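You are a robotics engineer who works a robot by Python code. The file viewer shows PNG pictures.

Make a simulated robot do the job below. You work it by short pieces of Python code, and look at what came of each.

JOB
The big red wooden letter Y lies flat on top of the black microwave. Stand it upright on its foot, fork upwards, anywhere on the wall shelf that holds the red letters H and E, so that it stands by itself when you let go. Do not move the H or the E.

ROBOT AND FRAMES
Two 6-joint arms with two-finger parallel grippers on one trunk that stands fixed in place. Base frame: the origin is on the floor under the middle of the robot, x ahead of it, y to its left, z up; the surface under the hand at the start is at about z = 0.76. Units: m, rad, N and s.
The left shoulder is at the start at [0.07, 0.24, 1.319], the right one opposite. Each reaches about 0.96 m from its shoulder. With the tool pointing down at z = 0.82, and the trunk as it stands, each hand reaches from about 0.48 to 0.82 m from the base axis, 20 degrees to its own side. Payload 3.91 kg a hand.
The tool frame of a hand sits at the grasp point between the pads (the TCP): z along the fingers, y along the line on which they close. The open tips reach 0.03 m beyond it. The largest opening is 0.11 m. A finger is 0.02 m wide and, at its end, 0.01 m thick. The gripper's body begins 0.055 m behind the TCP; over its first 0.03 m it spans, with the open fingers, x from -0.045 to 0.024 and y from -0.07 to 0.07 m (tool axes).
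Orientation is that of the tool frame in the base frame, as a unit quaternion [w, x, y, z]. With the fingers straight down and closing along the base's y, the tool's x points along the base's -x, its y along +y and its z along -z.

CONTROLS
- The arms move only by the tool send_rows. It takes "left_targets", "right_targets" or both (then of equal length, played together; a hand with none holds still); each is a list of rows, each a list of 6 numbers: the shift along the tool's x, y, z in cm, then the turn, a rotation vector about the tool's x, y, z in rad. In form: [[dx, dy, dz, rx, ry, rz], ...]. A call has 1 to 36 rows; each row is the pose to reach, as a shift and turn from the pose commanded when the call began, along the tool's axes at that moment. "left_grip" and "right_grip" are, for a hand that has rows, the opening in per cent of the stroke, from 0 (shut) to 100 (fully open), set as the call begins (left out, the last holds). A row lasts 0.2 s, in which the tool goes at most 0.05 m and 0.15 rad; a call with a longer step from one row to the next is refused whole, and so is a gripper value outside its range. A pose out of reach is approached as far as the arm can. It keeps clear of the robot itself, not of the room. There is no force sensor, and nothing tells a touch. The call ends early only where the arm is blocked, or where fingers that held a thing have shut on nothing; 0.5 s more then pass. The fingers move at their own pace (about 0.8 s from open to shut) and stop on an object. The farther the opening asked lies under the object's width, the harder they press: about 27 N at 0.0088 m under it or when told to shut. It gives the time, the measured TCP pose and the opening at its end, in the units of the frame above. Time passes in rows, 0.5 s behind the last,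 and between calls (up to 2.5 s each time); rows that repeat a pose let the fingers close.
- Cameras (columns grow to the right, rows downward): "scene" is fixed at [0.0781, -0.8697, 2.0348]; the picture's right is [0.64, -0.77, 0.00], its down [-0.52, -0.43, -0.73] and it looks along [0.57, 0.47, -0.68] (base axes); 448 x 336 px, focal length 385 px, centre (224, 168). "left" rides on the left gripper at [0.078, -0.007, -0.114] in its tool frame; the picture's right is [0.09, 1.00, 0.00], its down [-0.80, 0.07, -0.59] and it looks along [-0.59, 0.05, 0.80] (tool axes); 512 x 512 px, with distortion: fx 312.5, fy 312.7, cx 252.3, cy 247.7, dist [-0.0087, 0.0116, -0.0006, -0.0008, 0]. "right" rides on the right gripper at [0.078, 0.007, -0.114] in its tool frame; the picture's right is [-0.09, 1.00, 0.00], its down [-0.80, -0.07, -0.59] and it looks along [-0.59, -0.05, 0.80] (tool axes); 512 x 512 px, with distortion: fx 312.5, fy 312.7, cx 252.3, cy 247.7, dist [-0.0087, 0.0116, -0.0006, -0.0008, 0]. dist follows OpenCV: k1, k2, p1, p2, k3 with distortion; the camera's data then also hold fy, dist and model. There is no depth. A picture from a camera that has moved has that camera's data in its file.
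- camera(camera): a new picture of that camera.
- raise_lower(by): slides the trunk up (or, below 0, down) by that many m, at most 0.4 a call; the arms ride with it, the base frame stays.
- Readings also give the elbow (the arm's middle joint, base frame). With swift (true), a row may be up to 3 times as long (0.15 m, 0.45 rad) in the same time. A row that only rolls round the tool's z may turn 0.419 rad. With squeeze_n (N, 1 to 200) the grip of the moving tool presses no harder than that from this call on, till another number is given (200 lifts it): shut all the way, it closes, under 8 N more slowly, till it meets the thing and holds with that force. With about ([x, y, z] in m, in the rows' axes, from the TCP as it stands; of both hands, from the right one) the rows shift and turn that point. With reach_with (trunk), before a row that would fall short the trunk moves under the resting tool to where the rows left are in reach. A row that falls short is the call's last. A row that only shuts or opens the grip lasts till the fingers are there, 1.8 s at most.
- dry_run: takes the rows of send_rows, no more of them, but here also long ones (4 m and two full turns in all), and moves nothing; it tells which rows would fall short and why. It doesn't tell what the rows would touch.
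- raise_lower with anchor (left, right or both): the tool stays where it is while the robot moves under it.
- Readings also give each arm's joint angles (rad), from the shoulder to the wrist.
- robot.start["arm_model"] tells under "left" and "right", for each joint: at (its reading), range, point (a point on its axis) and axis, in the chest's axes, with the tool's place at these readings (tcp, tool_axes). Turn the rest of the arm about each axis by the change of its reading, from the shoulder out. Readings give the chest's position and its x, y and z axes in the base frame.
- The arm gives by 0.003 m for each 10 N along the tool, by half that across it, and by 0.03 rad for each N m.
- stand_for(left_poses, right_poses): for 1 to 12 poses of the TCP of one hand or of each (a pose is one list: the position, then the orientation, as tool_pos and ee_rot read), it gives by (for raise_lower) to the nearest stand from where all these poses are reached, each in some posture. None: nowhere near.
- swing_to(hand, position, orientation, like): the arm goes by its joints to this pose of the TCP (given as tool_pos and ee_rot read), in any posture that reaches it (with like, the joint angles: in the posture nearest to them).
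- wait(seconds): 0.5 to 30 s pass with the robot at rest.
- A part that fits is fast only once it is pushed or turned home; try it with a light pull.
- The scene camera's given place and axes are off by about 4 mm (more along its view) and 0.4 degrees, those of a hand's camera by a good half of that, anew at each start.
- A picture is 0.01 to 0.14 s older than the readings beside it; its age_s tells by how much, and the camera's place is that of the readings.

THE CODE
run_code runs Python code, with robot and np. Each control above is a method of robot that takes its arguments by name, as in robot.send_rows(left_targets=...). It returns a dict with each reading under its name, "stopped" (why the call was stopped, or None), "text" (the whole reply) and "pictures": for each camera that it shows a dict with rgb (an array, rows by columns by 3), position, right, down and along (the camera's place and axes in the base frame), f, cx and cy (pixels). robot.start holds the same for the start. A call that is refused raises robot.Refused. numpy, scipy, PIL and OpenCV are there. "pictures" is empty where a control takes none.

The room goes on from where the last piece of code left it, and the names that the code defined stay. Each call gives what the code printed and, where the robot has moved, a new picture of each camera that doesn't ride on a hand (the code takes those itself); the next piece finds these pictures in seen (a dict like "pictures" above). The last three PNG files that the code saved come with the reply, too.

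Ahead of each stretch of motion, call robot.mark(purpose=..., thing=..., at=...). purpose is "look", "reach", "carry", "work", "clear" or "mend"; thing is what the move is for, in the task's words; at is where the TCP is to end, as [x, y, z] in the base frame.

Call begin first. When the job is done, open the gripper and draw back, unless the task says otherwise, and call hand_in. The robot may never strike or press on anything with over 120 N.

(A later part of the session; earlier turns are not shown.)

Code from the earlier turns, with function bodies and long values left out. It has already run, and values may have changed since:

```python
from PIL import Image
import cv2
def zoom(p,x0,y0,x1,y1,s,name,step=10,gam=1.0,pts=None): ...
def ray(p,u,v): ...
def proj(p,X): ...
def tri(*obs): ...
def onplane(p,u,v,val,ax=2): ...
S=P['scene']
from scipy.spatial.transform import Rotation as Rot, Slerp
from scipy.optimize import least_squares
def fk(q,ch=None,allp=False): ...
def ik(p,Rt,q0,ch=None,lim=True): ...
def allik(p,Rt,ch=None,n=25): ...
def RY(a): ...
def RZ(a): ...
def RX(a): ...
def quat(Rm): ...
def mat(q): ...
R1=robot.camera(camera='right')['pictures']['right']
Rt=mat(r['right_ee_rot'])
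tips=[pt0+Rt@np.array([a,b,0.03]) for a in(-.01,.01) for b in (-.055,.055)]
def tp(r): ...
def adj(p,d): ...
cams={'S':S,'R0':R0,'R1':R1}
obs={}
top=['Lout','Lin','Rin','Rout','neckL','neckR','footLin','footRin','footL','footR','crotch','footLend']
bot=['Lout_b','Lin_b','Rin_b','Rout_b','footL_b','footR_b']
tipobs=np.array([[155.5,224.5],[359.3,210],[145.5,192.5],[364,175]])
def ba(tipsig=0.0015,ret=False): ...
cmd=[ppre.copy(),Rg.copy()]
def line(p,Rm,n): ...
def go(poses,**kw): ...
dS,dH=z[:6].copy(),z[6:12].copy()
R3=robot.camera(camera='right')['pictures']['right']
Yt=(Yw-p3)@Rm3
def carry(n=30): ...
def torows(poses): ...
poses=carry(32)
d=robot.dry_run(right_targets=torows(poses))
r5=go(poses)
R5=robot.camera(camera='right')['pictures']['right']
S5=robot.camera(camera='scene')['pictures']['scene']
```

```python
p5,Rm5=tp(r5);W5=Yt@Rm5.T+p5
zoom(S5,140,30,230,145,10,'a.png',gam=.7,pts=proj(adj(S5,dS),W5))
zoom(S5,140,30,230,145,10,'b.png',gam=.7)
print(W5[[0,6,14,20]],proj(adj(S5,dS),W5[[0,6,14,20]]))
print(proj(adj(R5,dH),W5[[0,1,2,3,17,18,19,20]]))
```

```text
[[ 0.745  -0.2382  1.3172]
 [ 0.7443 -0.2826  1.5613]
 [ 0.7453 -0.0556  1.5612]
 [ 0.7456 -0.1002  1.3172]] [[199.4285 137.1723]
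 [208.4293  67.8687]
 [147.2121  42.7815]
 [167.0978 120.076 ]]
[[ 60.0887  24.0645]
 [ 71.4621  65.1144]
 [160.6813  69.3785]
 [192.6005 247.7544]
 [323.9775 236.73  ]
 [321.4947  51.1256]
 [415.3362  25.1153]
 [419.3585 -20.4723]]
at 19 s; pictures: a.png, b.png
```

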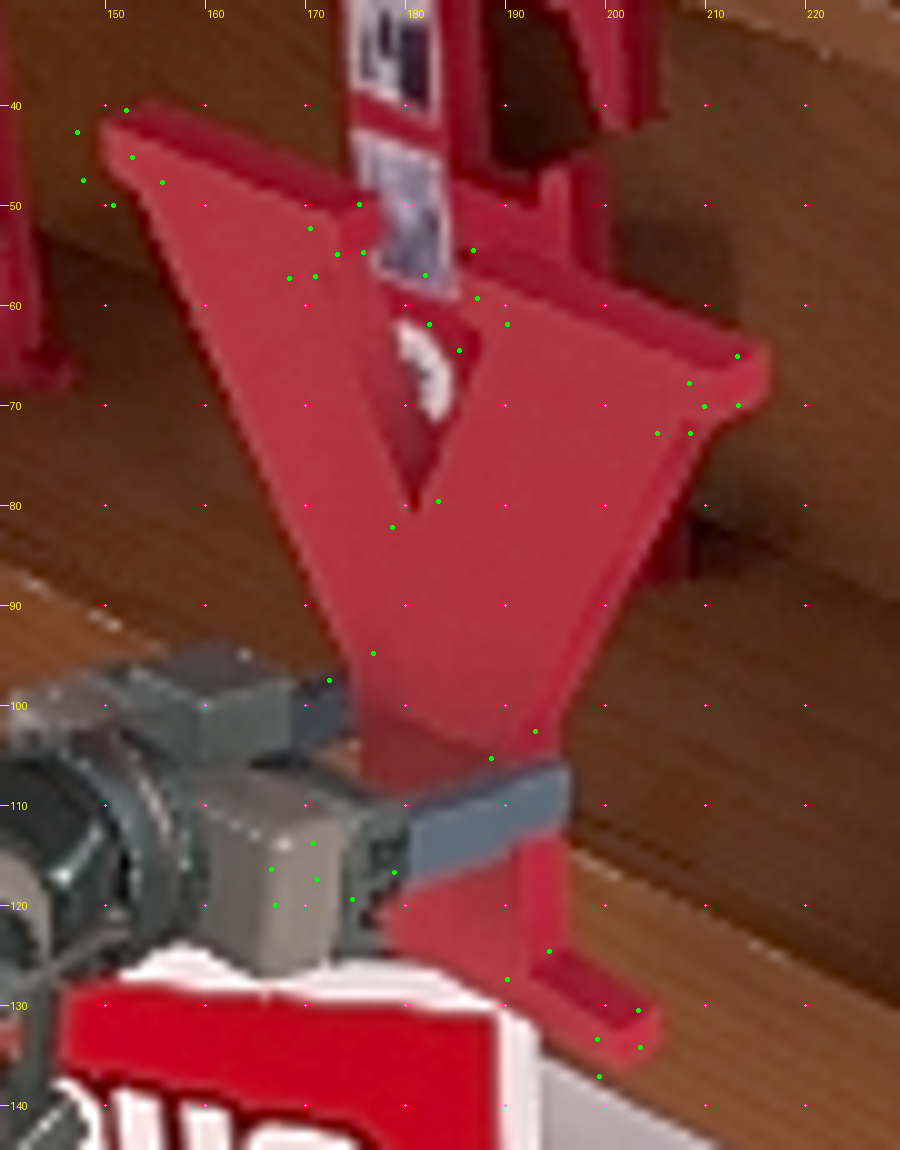

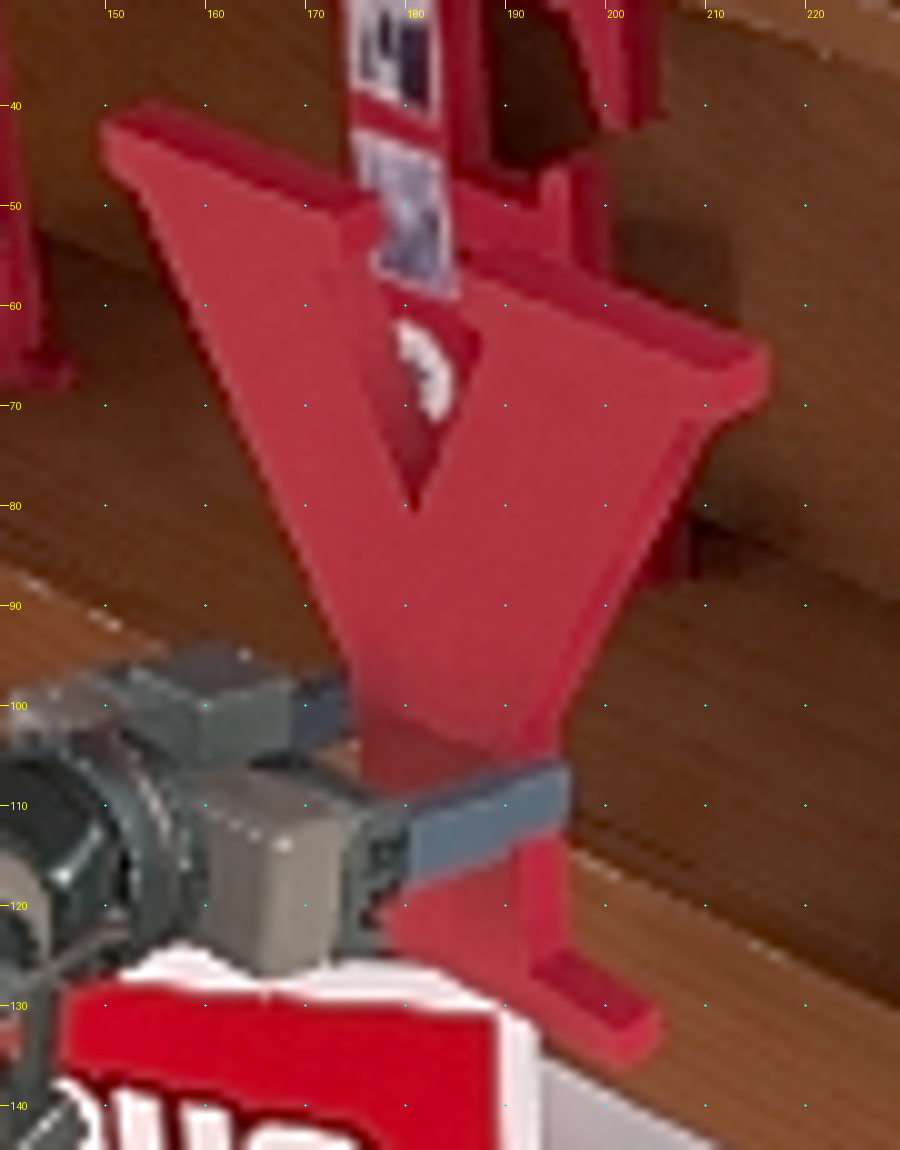

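```python
# named letter points: (sign of u at grasp, shape key, back face?)
shape0=dict(end=(0.069,0),foot=(0.069,0.014),fin=(0.0328,0.019),neck=(0.0328,0.098),out=(0.1135,0.244),inn=(0.0213,0.244),cr=(0,0.161))
def shp(s):
    return dict(end=(s[0],0),foot=(s[0],s[1]),fin=(s[2],s[3]),neck=(s[2],s[4]),out=(s[5],s[6]),inn=(s[7],s[6]),cr=(0,s[8])),s[9]
s0=np.array([.069,.014,.0328,.019,.098,.1135,.244,.0213,.161,.0186])
nm={'Lout':(1,'out'),'Lin':(1,'inn'),'Rin':(-1,'inn'),'Rout':(-1,'out'),'neckL':(1,'neck'),'neckR':(-1,'neck'),'footLin':(1,'fin'),'footRin':(-1,'fin'),'footL':(1,'foot'),'footR':(-1,'foot'),'crotch':(1,'cr'),'footLend':(1,'end'),'footRend':(-1,'end')}
def LP(k,s):
    d,th=shp(s);b=k.endswith('_b');sg,kk=nm[k[:-2] if b else k];u,h=d[kk]
    return np.array([-h,sg*u,-th if b else 0])
inhand={'footLend':(65.7,25.8),'footL':(75.8,65.7),'footLin':(163.8,70),'footRin':(320,53),'footR':(412.8,28.3),'neckL':(193,246),'neckR':(321.3,234)}
held={5:{'Rout':(149.7,41.8),'Lout':(211.3,66.7),'Lout_b':(216.3,64.2),'Rout_b':(154.5,39.6),'footLend':(201.5,136.3),'footLend_b':(205.7,133.5),'footL':(201.5,132.6),'crotch':(180.8,81),'footLin':(192.3,126.3)}}
free={'cloth1':obs['cloth1'],'cloth2':obs['cloth2']}
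for i,(a,b) in enumerate([((181,66.4),(476.5,80.5)),((188.2,75.3),(449,58.3)),((188.4,80.2),(451.5,37.7)),((198.2,80.2),(402.3,63.6)),((198.5,85),(403.7,42.7)),
 ((174.5,42),(483.3,161)),((183.7,45),(447,166.3)),((185.3,59.5),(451,118.3)),((176,56.3),(489.3,112.8)),((173.3,21.2),(470.3,222)),((182.6,24),(438,223.3)),((183.8,42),(445.5,177)),((174.3,38.7),(479.8,175))]):
    free['E%d'%i]={'S':a,'R5':b}
free['postR']={'S':(246.3,139.2),'R5':(14.8,39.3)};free['postL']={'S':(241.5,136.3),'R5':(41,37)}
cams.update(R3=R3,R5=R5)
B3=np.stack([R3['right'],R3['down'],R3['along']],1)
def Bm(p): return np.stack([p['right'],p['down'],p['along']],1)
def ba2():
    hk=[c for c in cams if c!='S'];fk_=list(free)
    X0=np.array([tri(*[(cams[c],*uv) for c,uv in free[k].items()])[0] for k in fk_])
    n=len(hk)
    def unpack(z):
        o=dict(ds=z[:6],dh=z[6:12],s=z[12:22],w=z[22:26],g=z[26:32],dz=z[32],pn=z[33:33+6*n].reshape(-1,6),X=dict(zip(fk_,z[33+6*n:].reshape(-1,3))))
        cc={'S':adj(S,o['ds'])}
        for c,d in zip(hk,o['pn']): cc[c]=adj(cams[c],o['dh']+d)
        o['cc']=cc
        Rw=RZ(np.degrees(o['w'][3]));o['flat']=lambda k:o['w'][:3]+Rw@LP(k,o['s'])
        Rg_=Rot.from_rotvec(o['g'][3:]).as_matrix();cg=np.array([.72,-.647,1.052])
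        o['held']=lambda k,c:cc[c]['position']+Bm(cc[c])@np.linalg.solve(Bm(cc['R3']),cg+o['g'][:3]+Rg_@(o['flat'](k)-cg)-cc['R3']['position'])
        return o
    def f(z):
        o=unpack(z);cc=o['cc']
        res=[o['ds']/np.array([.003,.003,.006,.005,.005,.005]),o['dh']/np.array([.002,.002,.003,.003,.003,.003]),[o['dz']/.001],(o['pn']/np.array([.0006]*3+[.002]*3)).ravel(),
             o['g']/np.array([.001,.001,.0003,.002,.002,.01]),[(2*o['s'][2]-.0665)/.001]]
        for k in top+bot:
            for c,uv in obs[k].items(): res.append((proj(cc[c],o['flat'](k))[0]-uv)/0.5)
        for k,uv in inhand.items(): res.append((proj(cc['R3'],o['held'](k,'R3'))[0]-uv)/0.5)
        for i,d in held.items():
            for k,uv in d.items(): res.append((proj(cc['S'],o['held'](k,'R%d'%i))[0]-uv)/0.4)
        for k in fk_:
            for c,uv in free[k].items(): res.append((proj(cc[c],o['X'][k])[0]-uv)/0.5)
        res.append(((proj(adj(R1,o['dh']),np.array(tips)+Rt[:,2]*o['dz'])-tipobs)/1.5).ravel())
        return np.concatenate(res)
    s=least_squares(f,np.r_[np.zeros(12),s0,.8027,-.647,1.0608,0,np.zeros(7+6*n),X0.ravel()],x_scale=1e-3)
    o=unpack(s.x);print('cost',2*s.cost,len(s.fun)-len(s.x))
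    for k in ('ds','dh','s','w','g','dz','pn'): print(k,o[k])
    for k,v in o['X'].items(): print(k,v)
    return o
o=ba2();cc=o['cc']
xE=np.mean([v[0] for k,v in o['X'].items() if k[0]=='E'])
print('E bottom',onplane(cc['R5'],400,39,xE,0),onplane(cc['R5'],510,27.3,xE,0),onplane(cc['S'],204.7,88.5,xE,0),'E top',onplane(cc['R5'],482.5,238,xE,0))
xf=o['X']['postL'][0]
print('upper',onplane(cc['S'],245,42,xf,0),onplane(cc['S'],172,17,xf,0))
for k in ('footLend','footRend','footLend_b','footRend_b','Lout','Rout'): print(k,o['held'](k,'R5'))
```

```text
cost 106.95665221993923 146
ds [ 0.0019 -0.0009 -0.0015  0.0008  0.0036  0.0012]
dh [-0.0016  0.0025 -0.0004  0.0002  0.0003  0.0031]
s [0.0697 0.0141 0.033  0.0191 0.0989 0.114  0.2451 0.0214 0.1626 0.019 ]
w [ 0.8031 -0.6473  1.058  -0.0014]
g [-0.0004  0.0005 -0.0001 -0.0005 -0.0003  0.0006]
dz 0.0005839885630870439
pn [[ 0.0001 -0.0004 -0.      0.0007  0.0002  0.0013]
 [-0.0001  0.0003  0.0002 -0.0009  0.0005 -0.0003]
 [-0.0001 -0.0005 -0.0002  0.0012 -0.0007  0.0004]
 [ 0.0001 -0.     -0.0003 -0.0002 -0.0002 -0.0001]
 [-0.0002  0.     -0.      0.0009  0.0004  0.0003]]
cloth1 [ 0.4249 -0.0807  0.7424]
cloth2 [ 0.4371 -0.409   0.7528]
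E0 [0.9985 0.082  1.3379]
E1 [0.9987 0.0489 1.3129]
E2 [0.996  0.0473 1.2943]
E3 [ 0.9961 -0.0023  1.3132]
E4 [ 0.9959 -0.0025  1.2937]
E5 [0.998  0.1046 1.4272]
E6 [0.9979 0.0617 1.4294]
E7 [0.998  0.059  1.3746]
E8 [0.9966 0.1009 1.373 ]
E9 [0.9974 0.101  1.5042]
E10 [1.0011 0.0616 1.5036]
E11 [0.9964 0.0606 1.442 ]
E12 [0.9932 0.1    1.4428]
postR [ 0.8555 -0.3305  1.2901]
postL [ 0.8556 -0.3117  1.2904]
E bottom [ 0.9972 -0.0061  1.2897] [0.9972 0.1065 1.2913] [ 0.9972 -0.0334  1.2885] E top [0.9972 0.1202 1.5279]
upper [ 0.8556 -0.3102  1.5986] [ 0.8556 -0.0436  1.5975]
footLend [ 0.7497 -0.2391  1.317 ]
footRend [ 0.7496 -0.0997  1.3172]
footLend_b [ 0.7687 -0.2391  1.3169]
footRend_b [ 0.7686 -0.0996  1.3171]
Lout [ 0.7504 -0.2837  1.562 ]
Rout [ 0.7503 -0.0558  1.5623]
at 19 s; pictures: none, as the robot has not moved
```

```python
Rp=cmd[1].copy()
robot.mark(purpose="carry",thing="red letter Y",at=[0.912,-0.171,1.378])
p0=cmd[0].copy();p1=np.array([0.912,-0.171,1.384]);n=13;poses=[]
for i in range(n):
    t=(i+1)/n
    sx=(1-np.cos(np.pi*min(1,t/0.85)))/2; sz=(1-np.cos(np.pi*np.clip((t-0.5)/0.5,0,1)))/2
    poses.append((p0+(p1-p0)*np.array([sx,sx,sz]),Rp))
r6=go(poses)
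R6=robot.camera(camera='right')['pictures']['right']
S6=robot.camera(camera='scene')['pictures']['scene']
zoom(R6,0,0,512,512,2,'a.png',step=50,gam=.6)
zoom(S6,165,10,270,130,10,'b.png',gam=.6)
```

```text
stopped None t 21.3 pos [ 0.9116 -0.1718  1.3842] err [-0.0004 -0.0008  0.0002] roterr [ 0.0024 -0.0008 -0.0032] open 0.0656 q [1.208, -0.12, 0.0, 1.155, -0.138, -1.056, 0.059] chest [0.0046, 0.001, 1.3187]
at 21 s; pictures: scene, a.png, b.png
```

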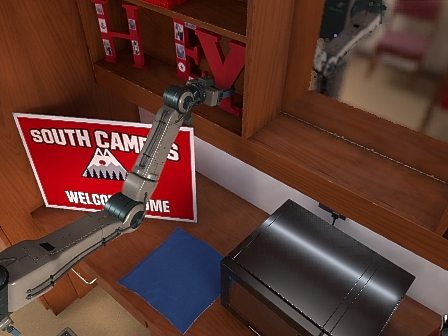

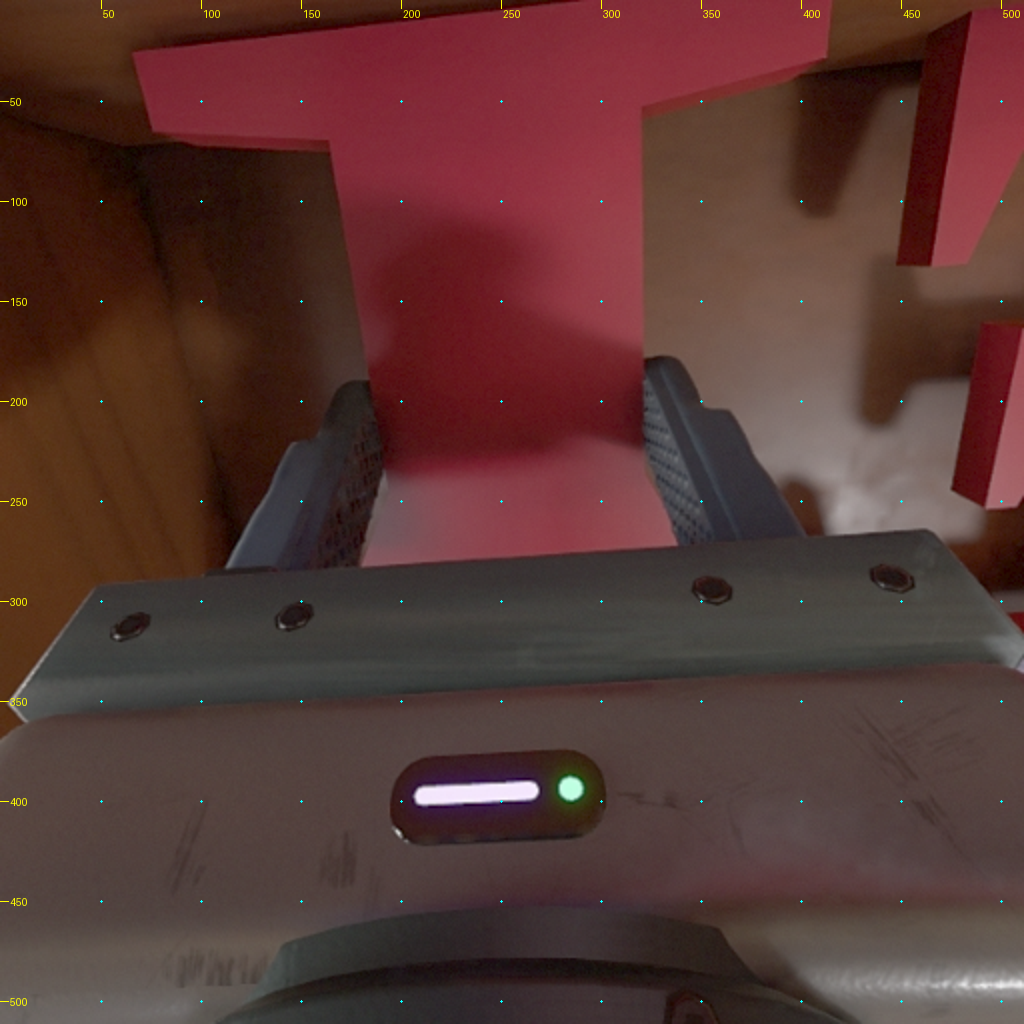

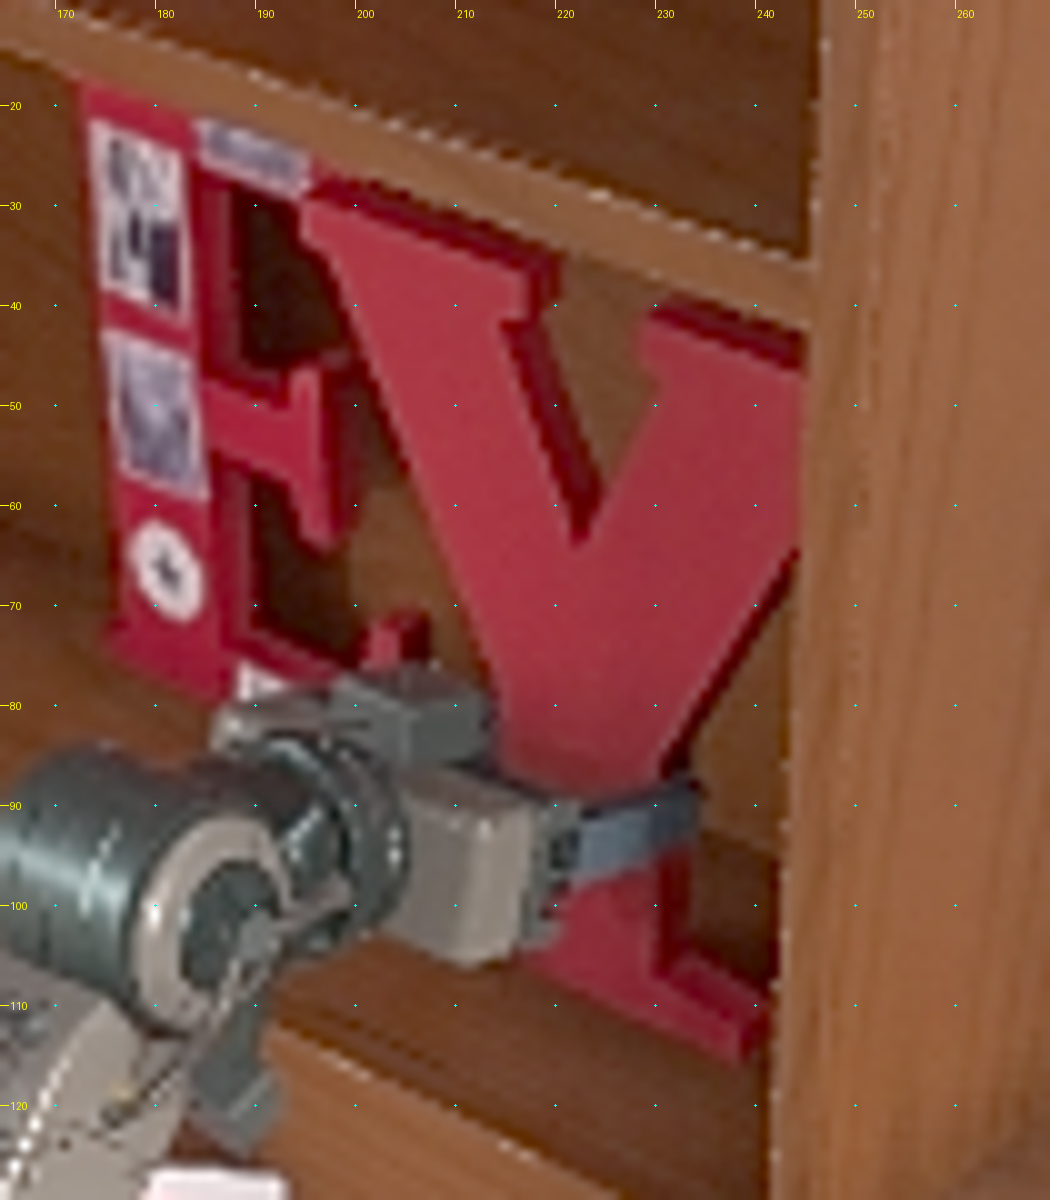

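```python
cams['R6']=R6
free['Ea']={'R5':(369,110),'R6':(465.5,132.5)}
free['eb']={'R5':(363.5,110),'R6':(448,132)}
free['Ec']={'R5':(392.3,182.3),'R6':(492.5,254)}
free['Ebot']={'S':(204.7,88.5),'R6':(485,6)}
free['ebotb']={'S':(209,86),'R6':(463.5,17)}
held[6]={'Rout':(194.5,29.5),'crotch':(222.5,64.3),'footLend':(238.7,116),'footLin':(229.8,106.8),'Rin':(216.7,37.5),'Lin':(228.5,41.5)}
o=ba2();cc=o['cc']
xE=np.mean([v[0] for k,v in o['X'].items() if k[0]=='E'])
print('E bottom',onplane(cc['R6'],485,6,xE,0),onplane(cc['R5'],400,39,xE,0))
for k in ('footLend','footRend','footLend_b','footRend_b','Lout','Rout'): print(k,o['held'](k,'R6'))
zoom(R6,392,0,512,140,7,'a.png',gam=.6)
```

```text
cost 115.84467258387103 163
ds [ 0.0016 -0.0007 -0.0022  0.0012  0.0035  0.0003]
dh [-0.0017  0.0025 -0.0007  0.      0.0006  0.0031]
s [0.0697 0.0141 0.033  0.0191 0.099  0.1139 0.245  0.0215 0.1628 0.019 ]
w [ 0.8031 -0.6472  1.0583 -0.0011]
g [-0.0004  0.0005 -0.0001 -0.0007 -0.0003  0.0004]
dz 0.0004631558724066457
pn [[ 0.0001 -0.0004  0.      0.0008  0.0002  0.0013]
 [-0.0002  0.0003  0.0001 -0.001   0.0005 -0.0004]
 [-0.0001 -0.0005 -0.0002  0.0012 -0.0008  0.0002]
 [ 0.0001 -0.     -0.0004 -0.0003 -0.0004 -0.0002]
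 [ 0.0001  0.0003 -0.0001 -0.      0.0008  0.0005]
 [-0.0003 -0.0004  0.0001  0.0008 -0.0004  0.0002]]
cloth1 [ 0.425  -0.0799  0.7411]
cloth2 [ 0.4372 -0.4089  0.7523]
E0 [0.9976 0.0822 1.3386]
E1 [0.9979 0.0491 1.3137]
E2 [0.9952 0.0475 1.295 ]
E3 [ 0.9953 -0.002   1.314 ]
E4 [ 0.9951 -0.0023  1.2944]
E5 [0.9972 0.1049 1.4278]
E6 [0.997  0.062  1.4301]
E7 [0.9972 0.0593 1.3752]
E8 [0.9958 0.1012 1.3736]
E9 [0.9965 0.1013 1.5048]
E10 [1.0003 0.062  1.5043]
E11 [0.9956 0.0609 1.4426]
E12 [0.9923 0.1003 1.4435]
postR [ 0.8552 -0.3302  1.2907]
postL [ 0.8552 -0.3113  1.2909]
Ea [ 0.9945 -0.0363  1.3572]
eb [ 1.0129 -0.037   1.357 ]
Ec [ 0.9936 -0.0045  1.4433]
Ebot [ 0.994  -0.0367  1.2913]
ebotb [ 1.0198 -0.0332  1.2896]
E bottom [ 0.9959 -0.0355  1.2908] [ 0.9959 -0.006   1.2905]
footLend [ 0.9293 -0.242   1.2964]
footRend [ 0.9295 -0.1025  1.2964]
footLend_b [ 0.9483 -0.2421  1.2963]
footRend_b [ 0.9485 -0.1026  1.2964]
Lout [ 0.9298 -0.2863  1.5413]
Rout [ 0.9303 -0.0584  1.5414]
at 21 s; pictures: a.png
```

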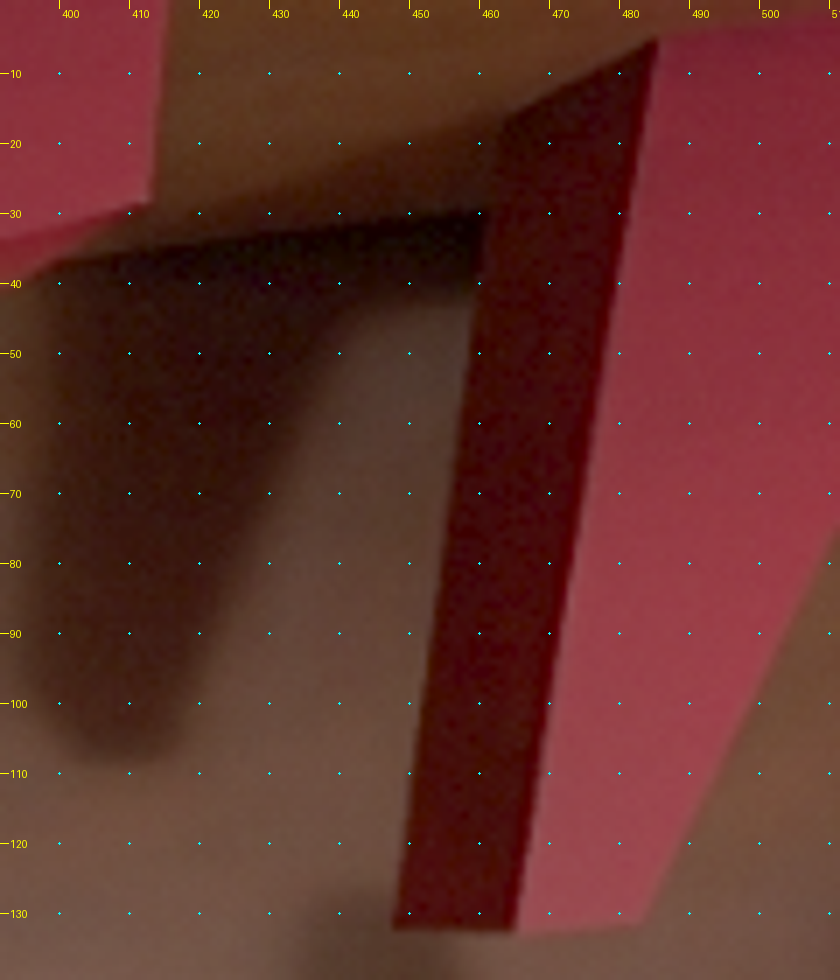

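```python
r7=go(line(cmd[0]+np.array([0,0,-0.0067]),Rp,4))
R7=robot.camera(camera='right')['pictures']['right']
zoom(R7,0,0,512,512,2,'a.png',step=50,gam=.6)
def flow(A,B,pts,w=21):
    a=cv2.cvtColor(A['rgb'],cv2.COLOR_RGB2GRAY);b=cv2.cvtColor(B['rgb'],cv2.COLOR_RGB2GRAY)
    p=np.array(pts,np.float32)[:,None];q,st,er=cv2.calcOpticalFlowPyrLK(a,b,p,None,winSize=(w,w),maxLevel=1)
    return (q-p)[:,0]
pts=[(465.5,132.5),(448,132),(492.5,254),(65.7,25.8),(163.8,70),(320,53),(412.8,28.3)]
print(flow(R6,R7,pts))
for dzz in (.005,.006,.0067):
    c6=dict(cc['R6']);c6['position']=c6['position']-[0,0,dzz]
    print(dzz,(proj(c6,[o['X'][k] for k in('Ea','eb','Ec')])-proj(cc['R6'],[o['X'][k] for k in('Ea','eb','Ec')])).ravel())
zoom(np.vstack([R6['rgb'][:90],R7['rgb'][:90]]),20,0,330,180,4,'b.png',gam=.5,step=50)
```

```text
stopped None t 22.3 pos [ 0.9127 -0.1702  1.3781] err [0.0007 0.0008 0.0008] roterr [ 0.0052 -0.0036 -0.0035] open 0.0656 q [1.201, -0.12, 0.0, 1.154, -0.138, -1.042, 0.061] chest [0.0043, 0.0012, 1.3187]
[[ -0.1716   8.1733]
 [ -0.3425   7.5798]
 [ -0.3759   6.9711]
 [  2.6608   7.8763]
 [  0.156   -0.2861]
 [ -0.744   -0.2498]
 [-12.1875   9.6428]]
0.005 [-1.2428  8.2735 -0.9908  7.6249 -1.2894  6.2638]
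0.006 [-1.4881  9.9098 -1.1867  9.1343 -1.5448  7.5047]
0.0067 [-1.6592 11.0515 -1.3233 10.1878 -1.723   8.3709]
at 22 s; pictures: scene, a.png, b.png
```

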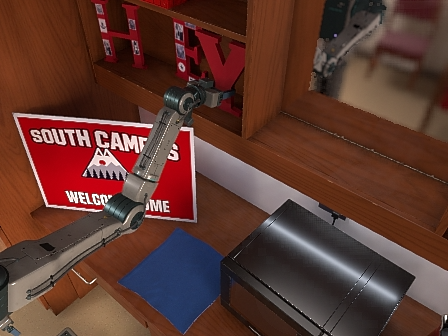

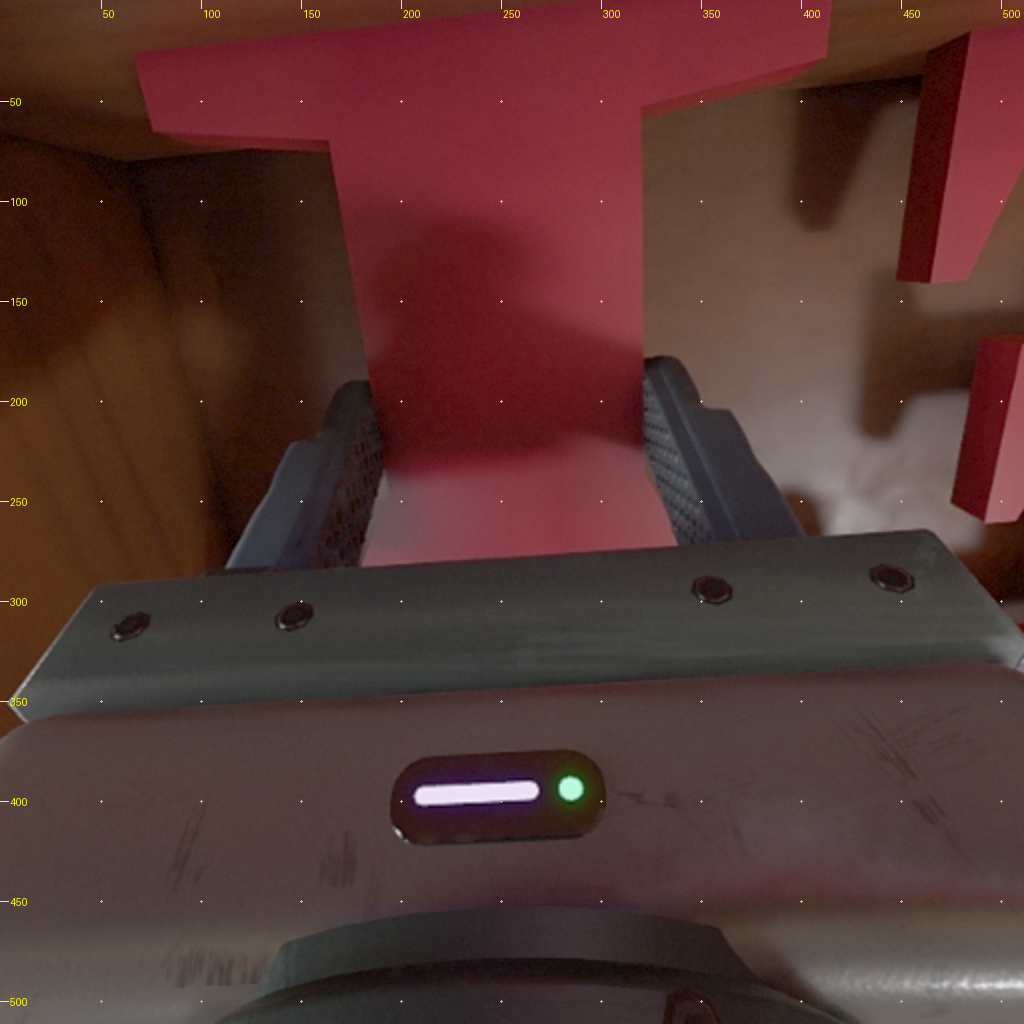

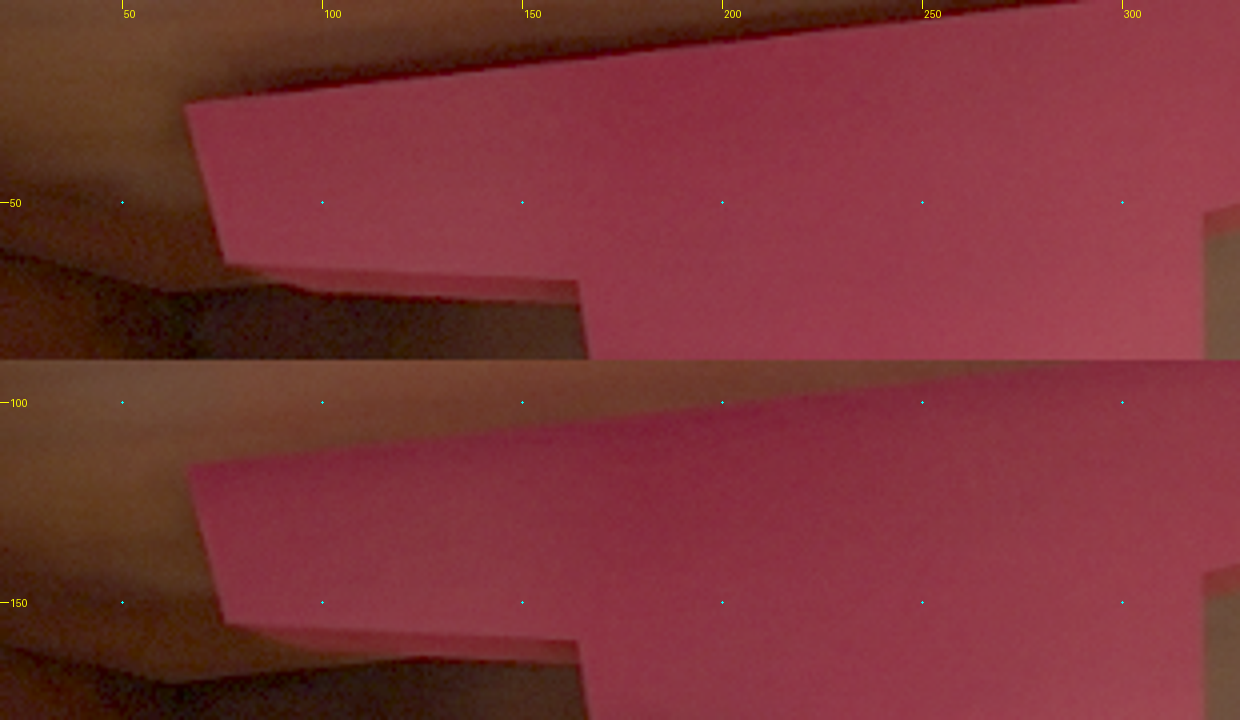

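```python
robot.mark(purpose="clear",thing="red letter Y",at=[0.72,-0.171,1.39])
r8=go([(cmd[0],cmd[1])],right_grip=100)
R8=robot.camera(camera='right')['pictures']['right']
zoom(R8,0,0,512,512,2,'a.png',step=50,gam=.6)
```

```text
stopped None t 23.5 pos [ 0.9121 -0.1712  1.3774] err [ 0.0001 -0.0002  0.0001] roterr [ 0.0028  0.002  -0.0004] open 0.11 q [1.201, -0.119, 0.0, 1.148, -0.138, -1.044, 0.059] chest [0.0011, 0.0009, 1.3181]
at 23 s; pictures: scene, a.png
```

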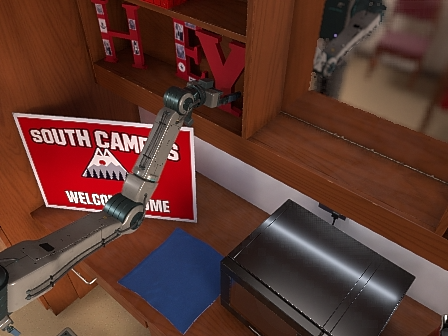

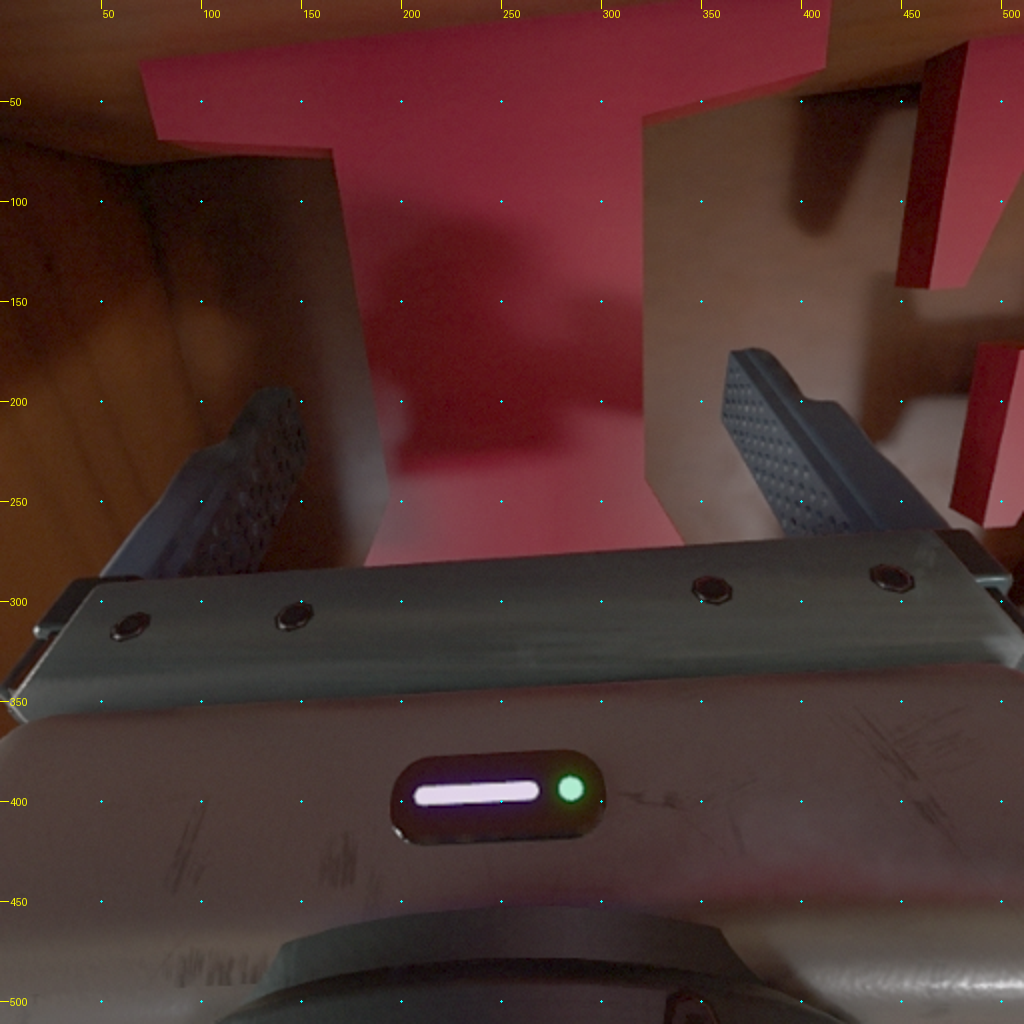

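```python
r9=go(line(np.array([0.72,-0.171,1.39]),Rp,9))
R9=robot.camera(camera='right')['pictures']['right']
S9=robot.camera(camera='scene')['pictures']['scene']
Image.fromarray(R9['rgb'][::-1,::-1]).resize((1024,1024),Image.BICUBIC).save('a.png')
zoom(np.vstack([S['rgb'][:145],S9['rgb'][:145]]),80,0,290,290,4,'b.png',gam=.6,step=50)
```

```text
stopped None t 26.1 pos [ 0.7188 -0.172   1.3913] err [-0.0012 -0.001   0.0013] roterr [ 0.0028  0.002  -0.0004] open 0.11 q [0.955, -0.218, 0.0, 1.894, -0.206, -1.531, -0.066] chest [0.0022, 0.0005, 1.3189]
at 26 s; pictures: scene, a.png, b.png
```

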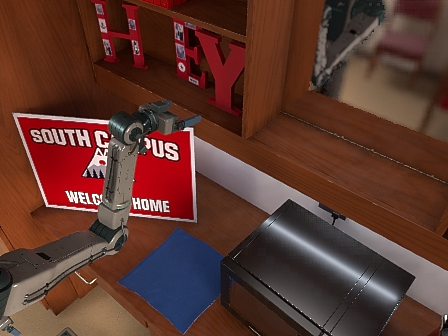

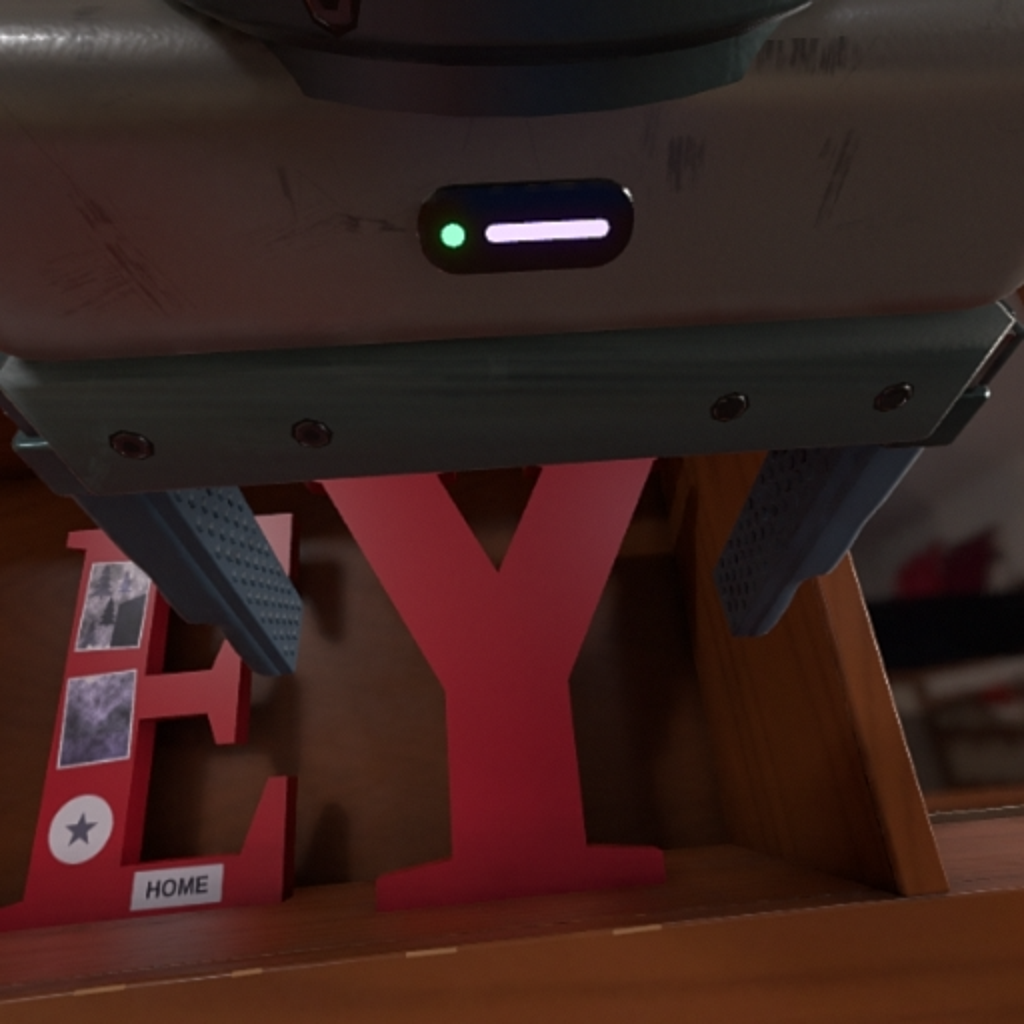

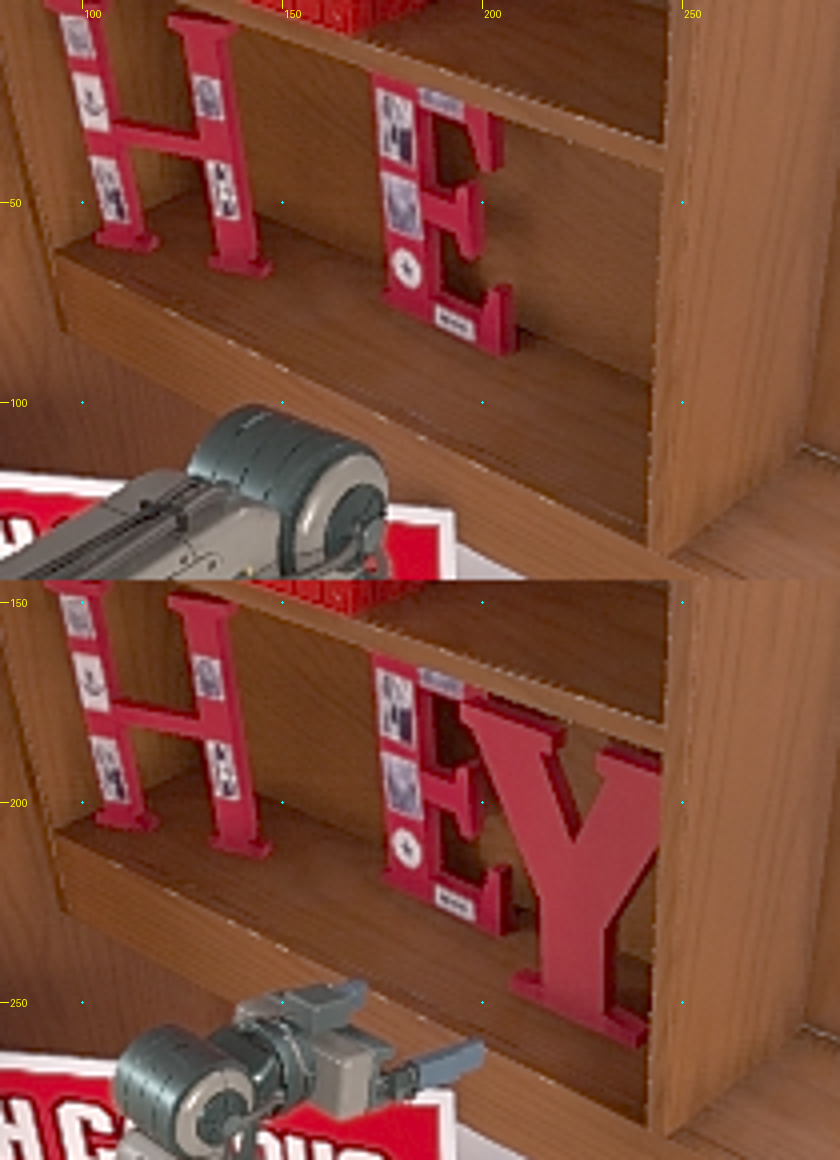

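Request:
hand_in()

```text
Handed in.
```

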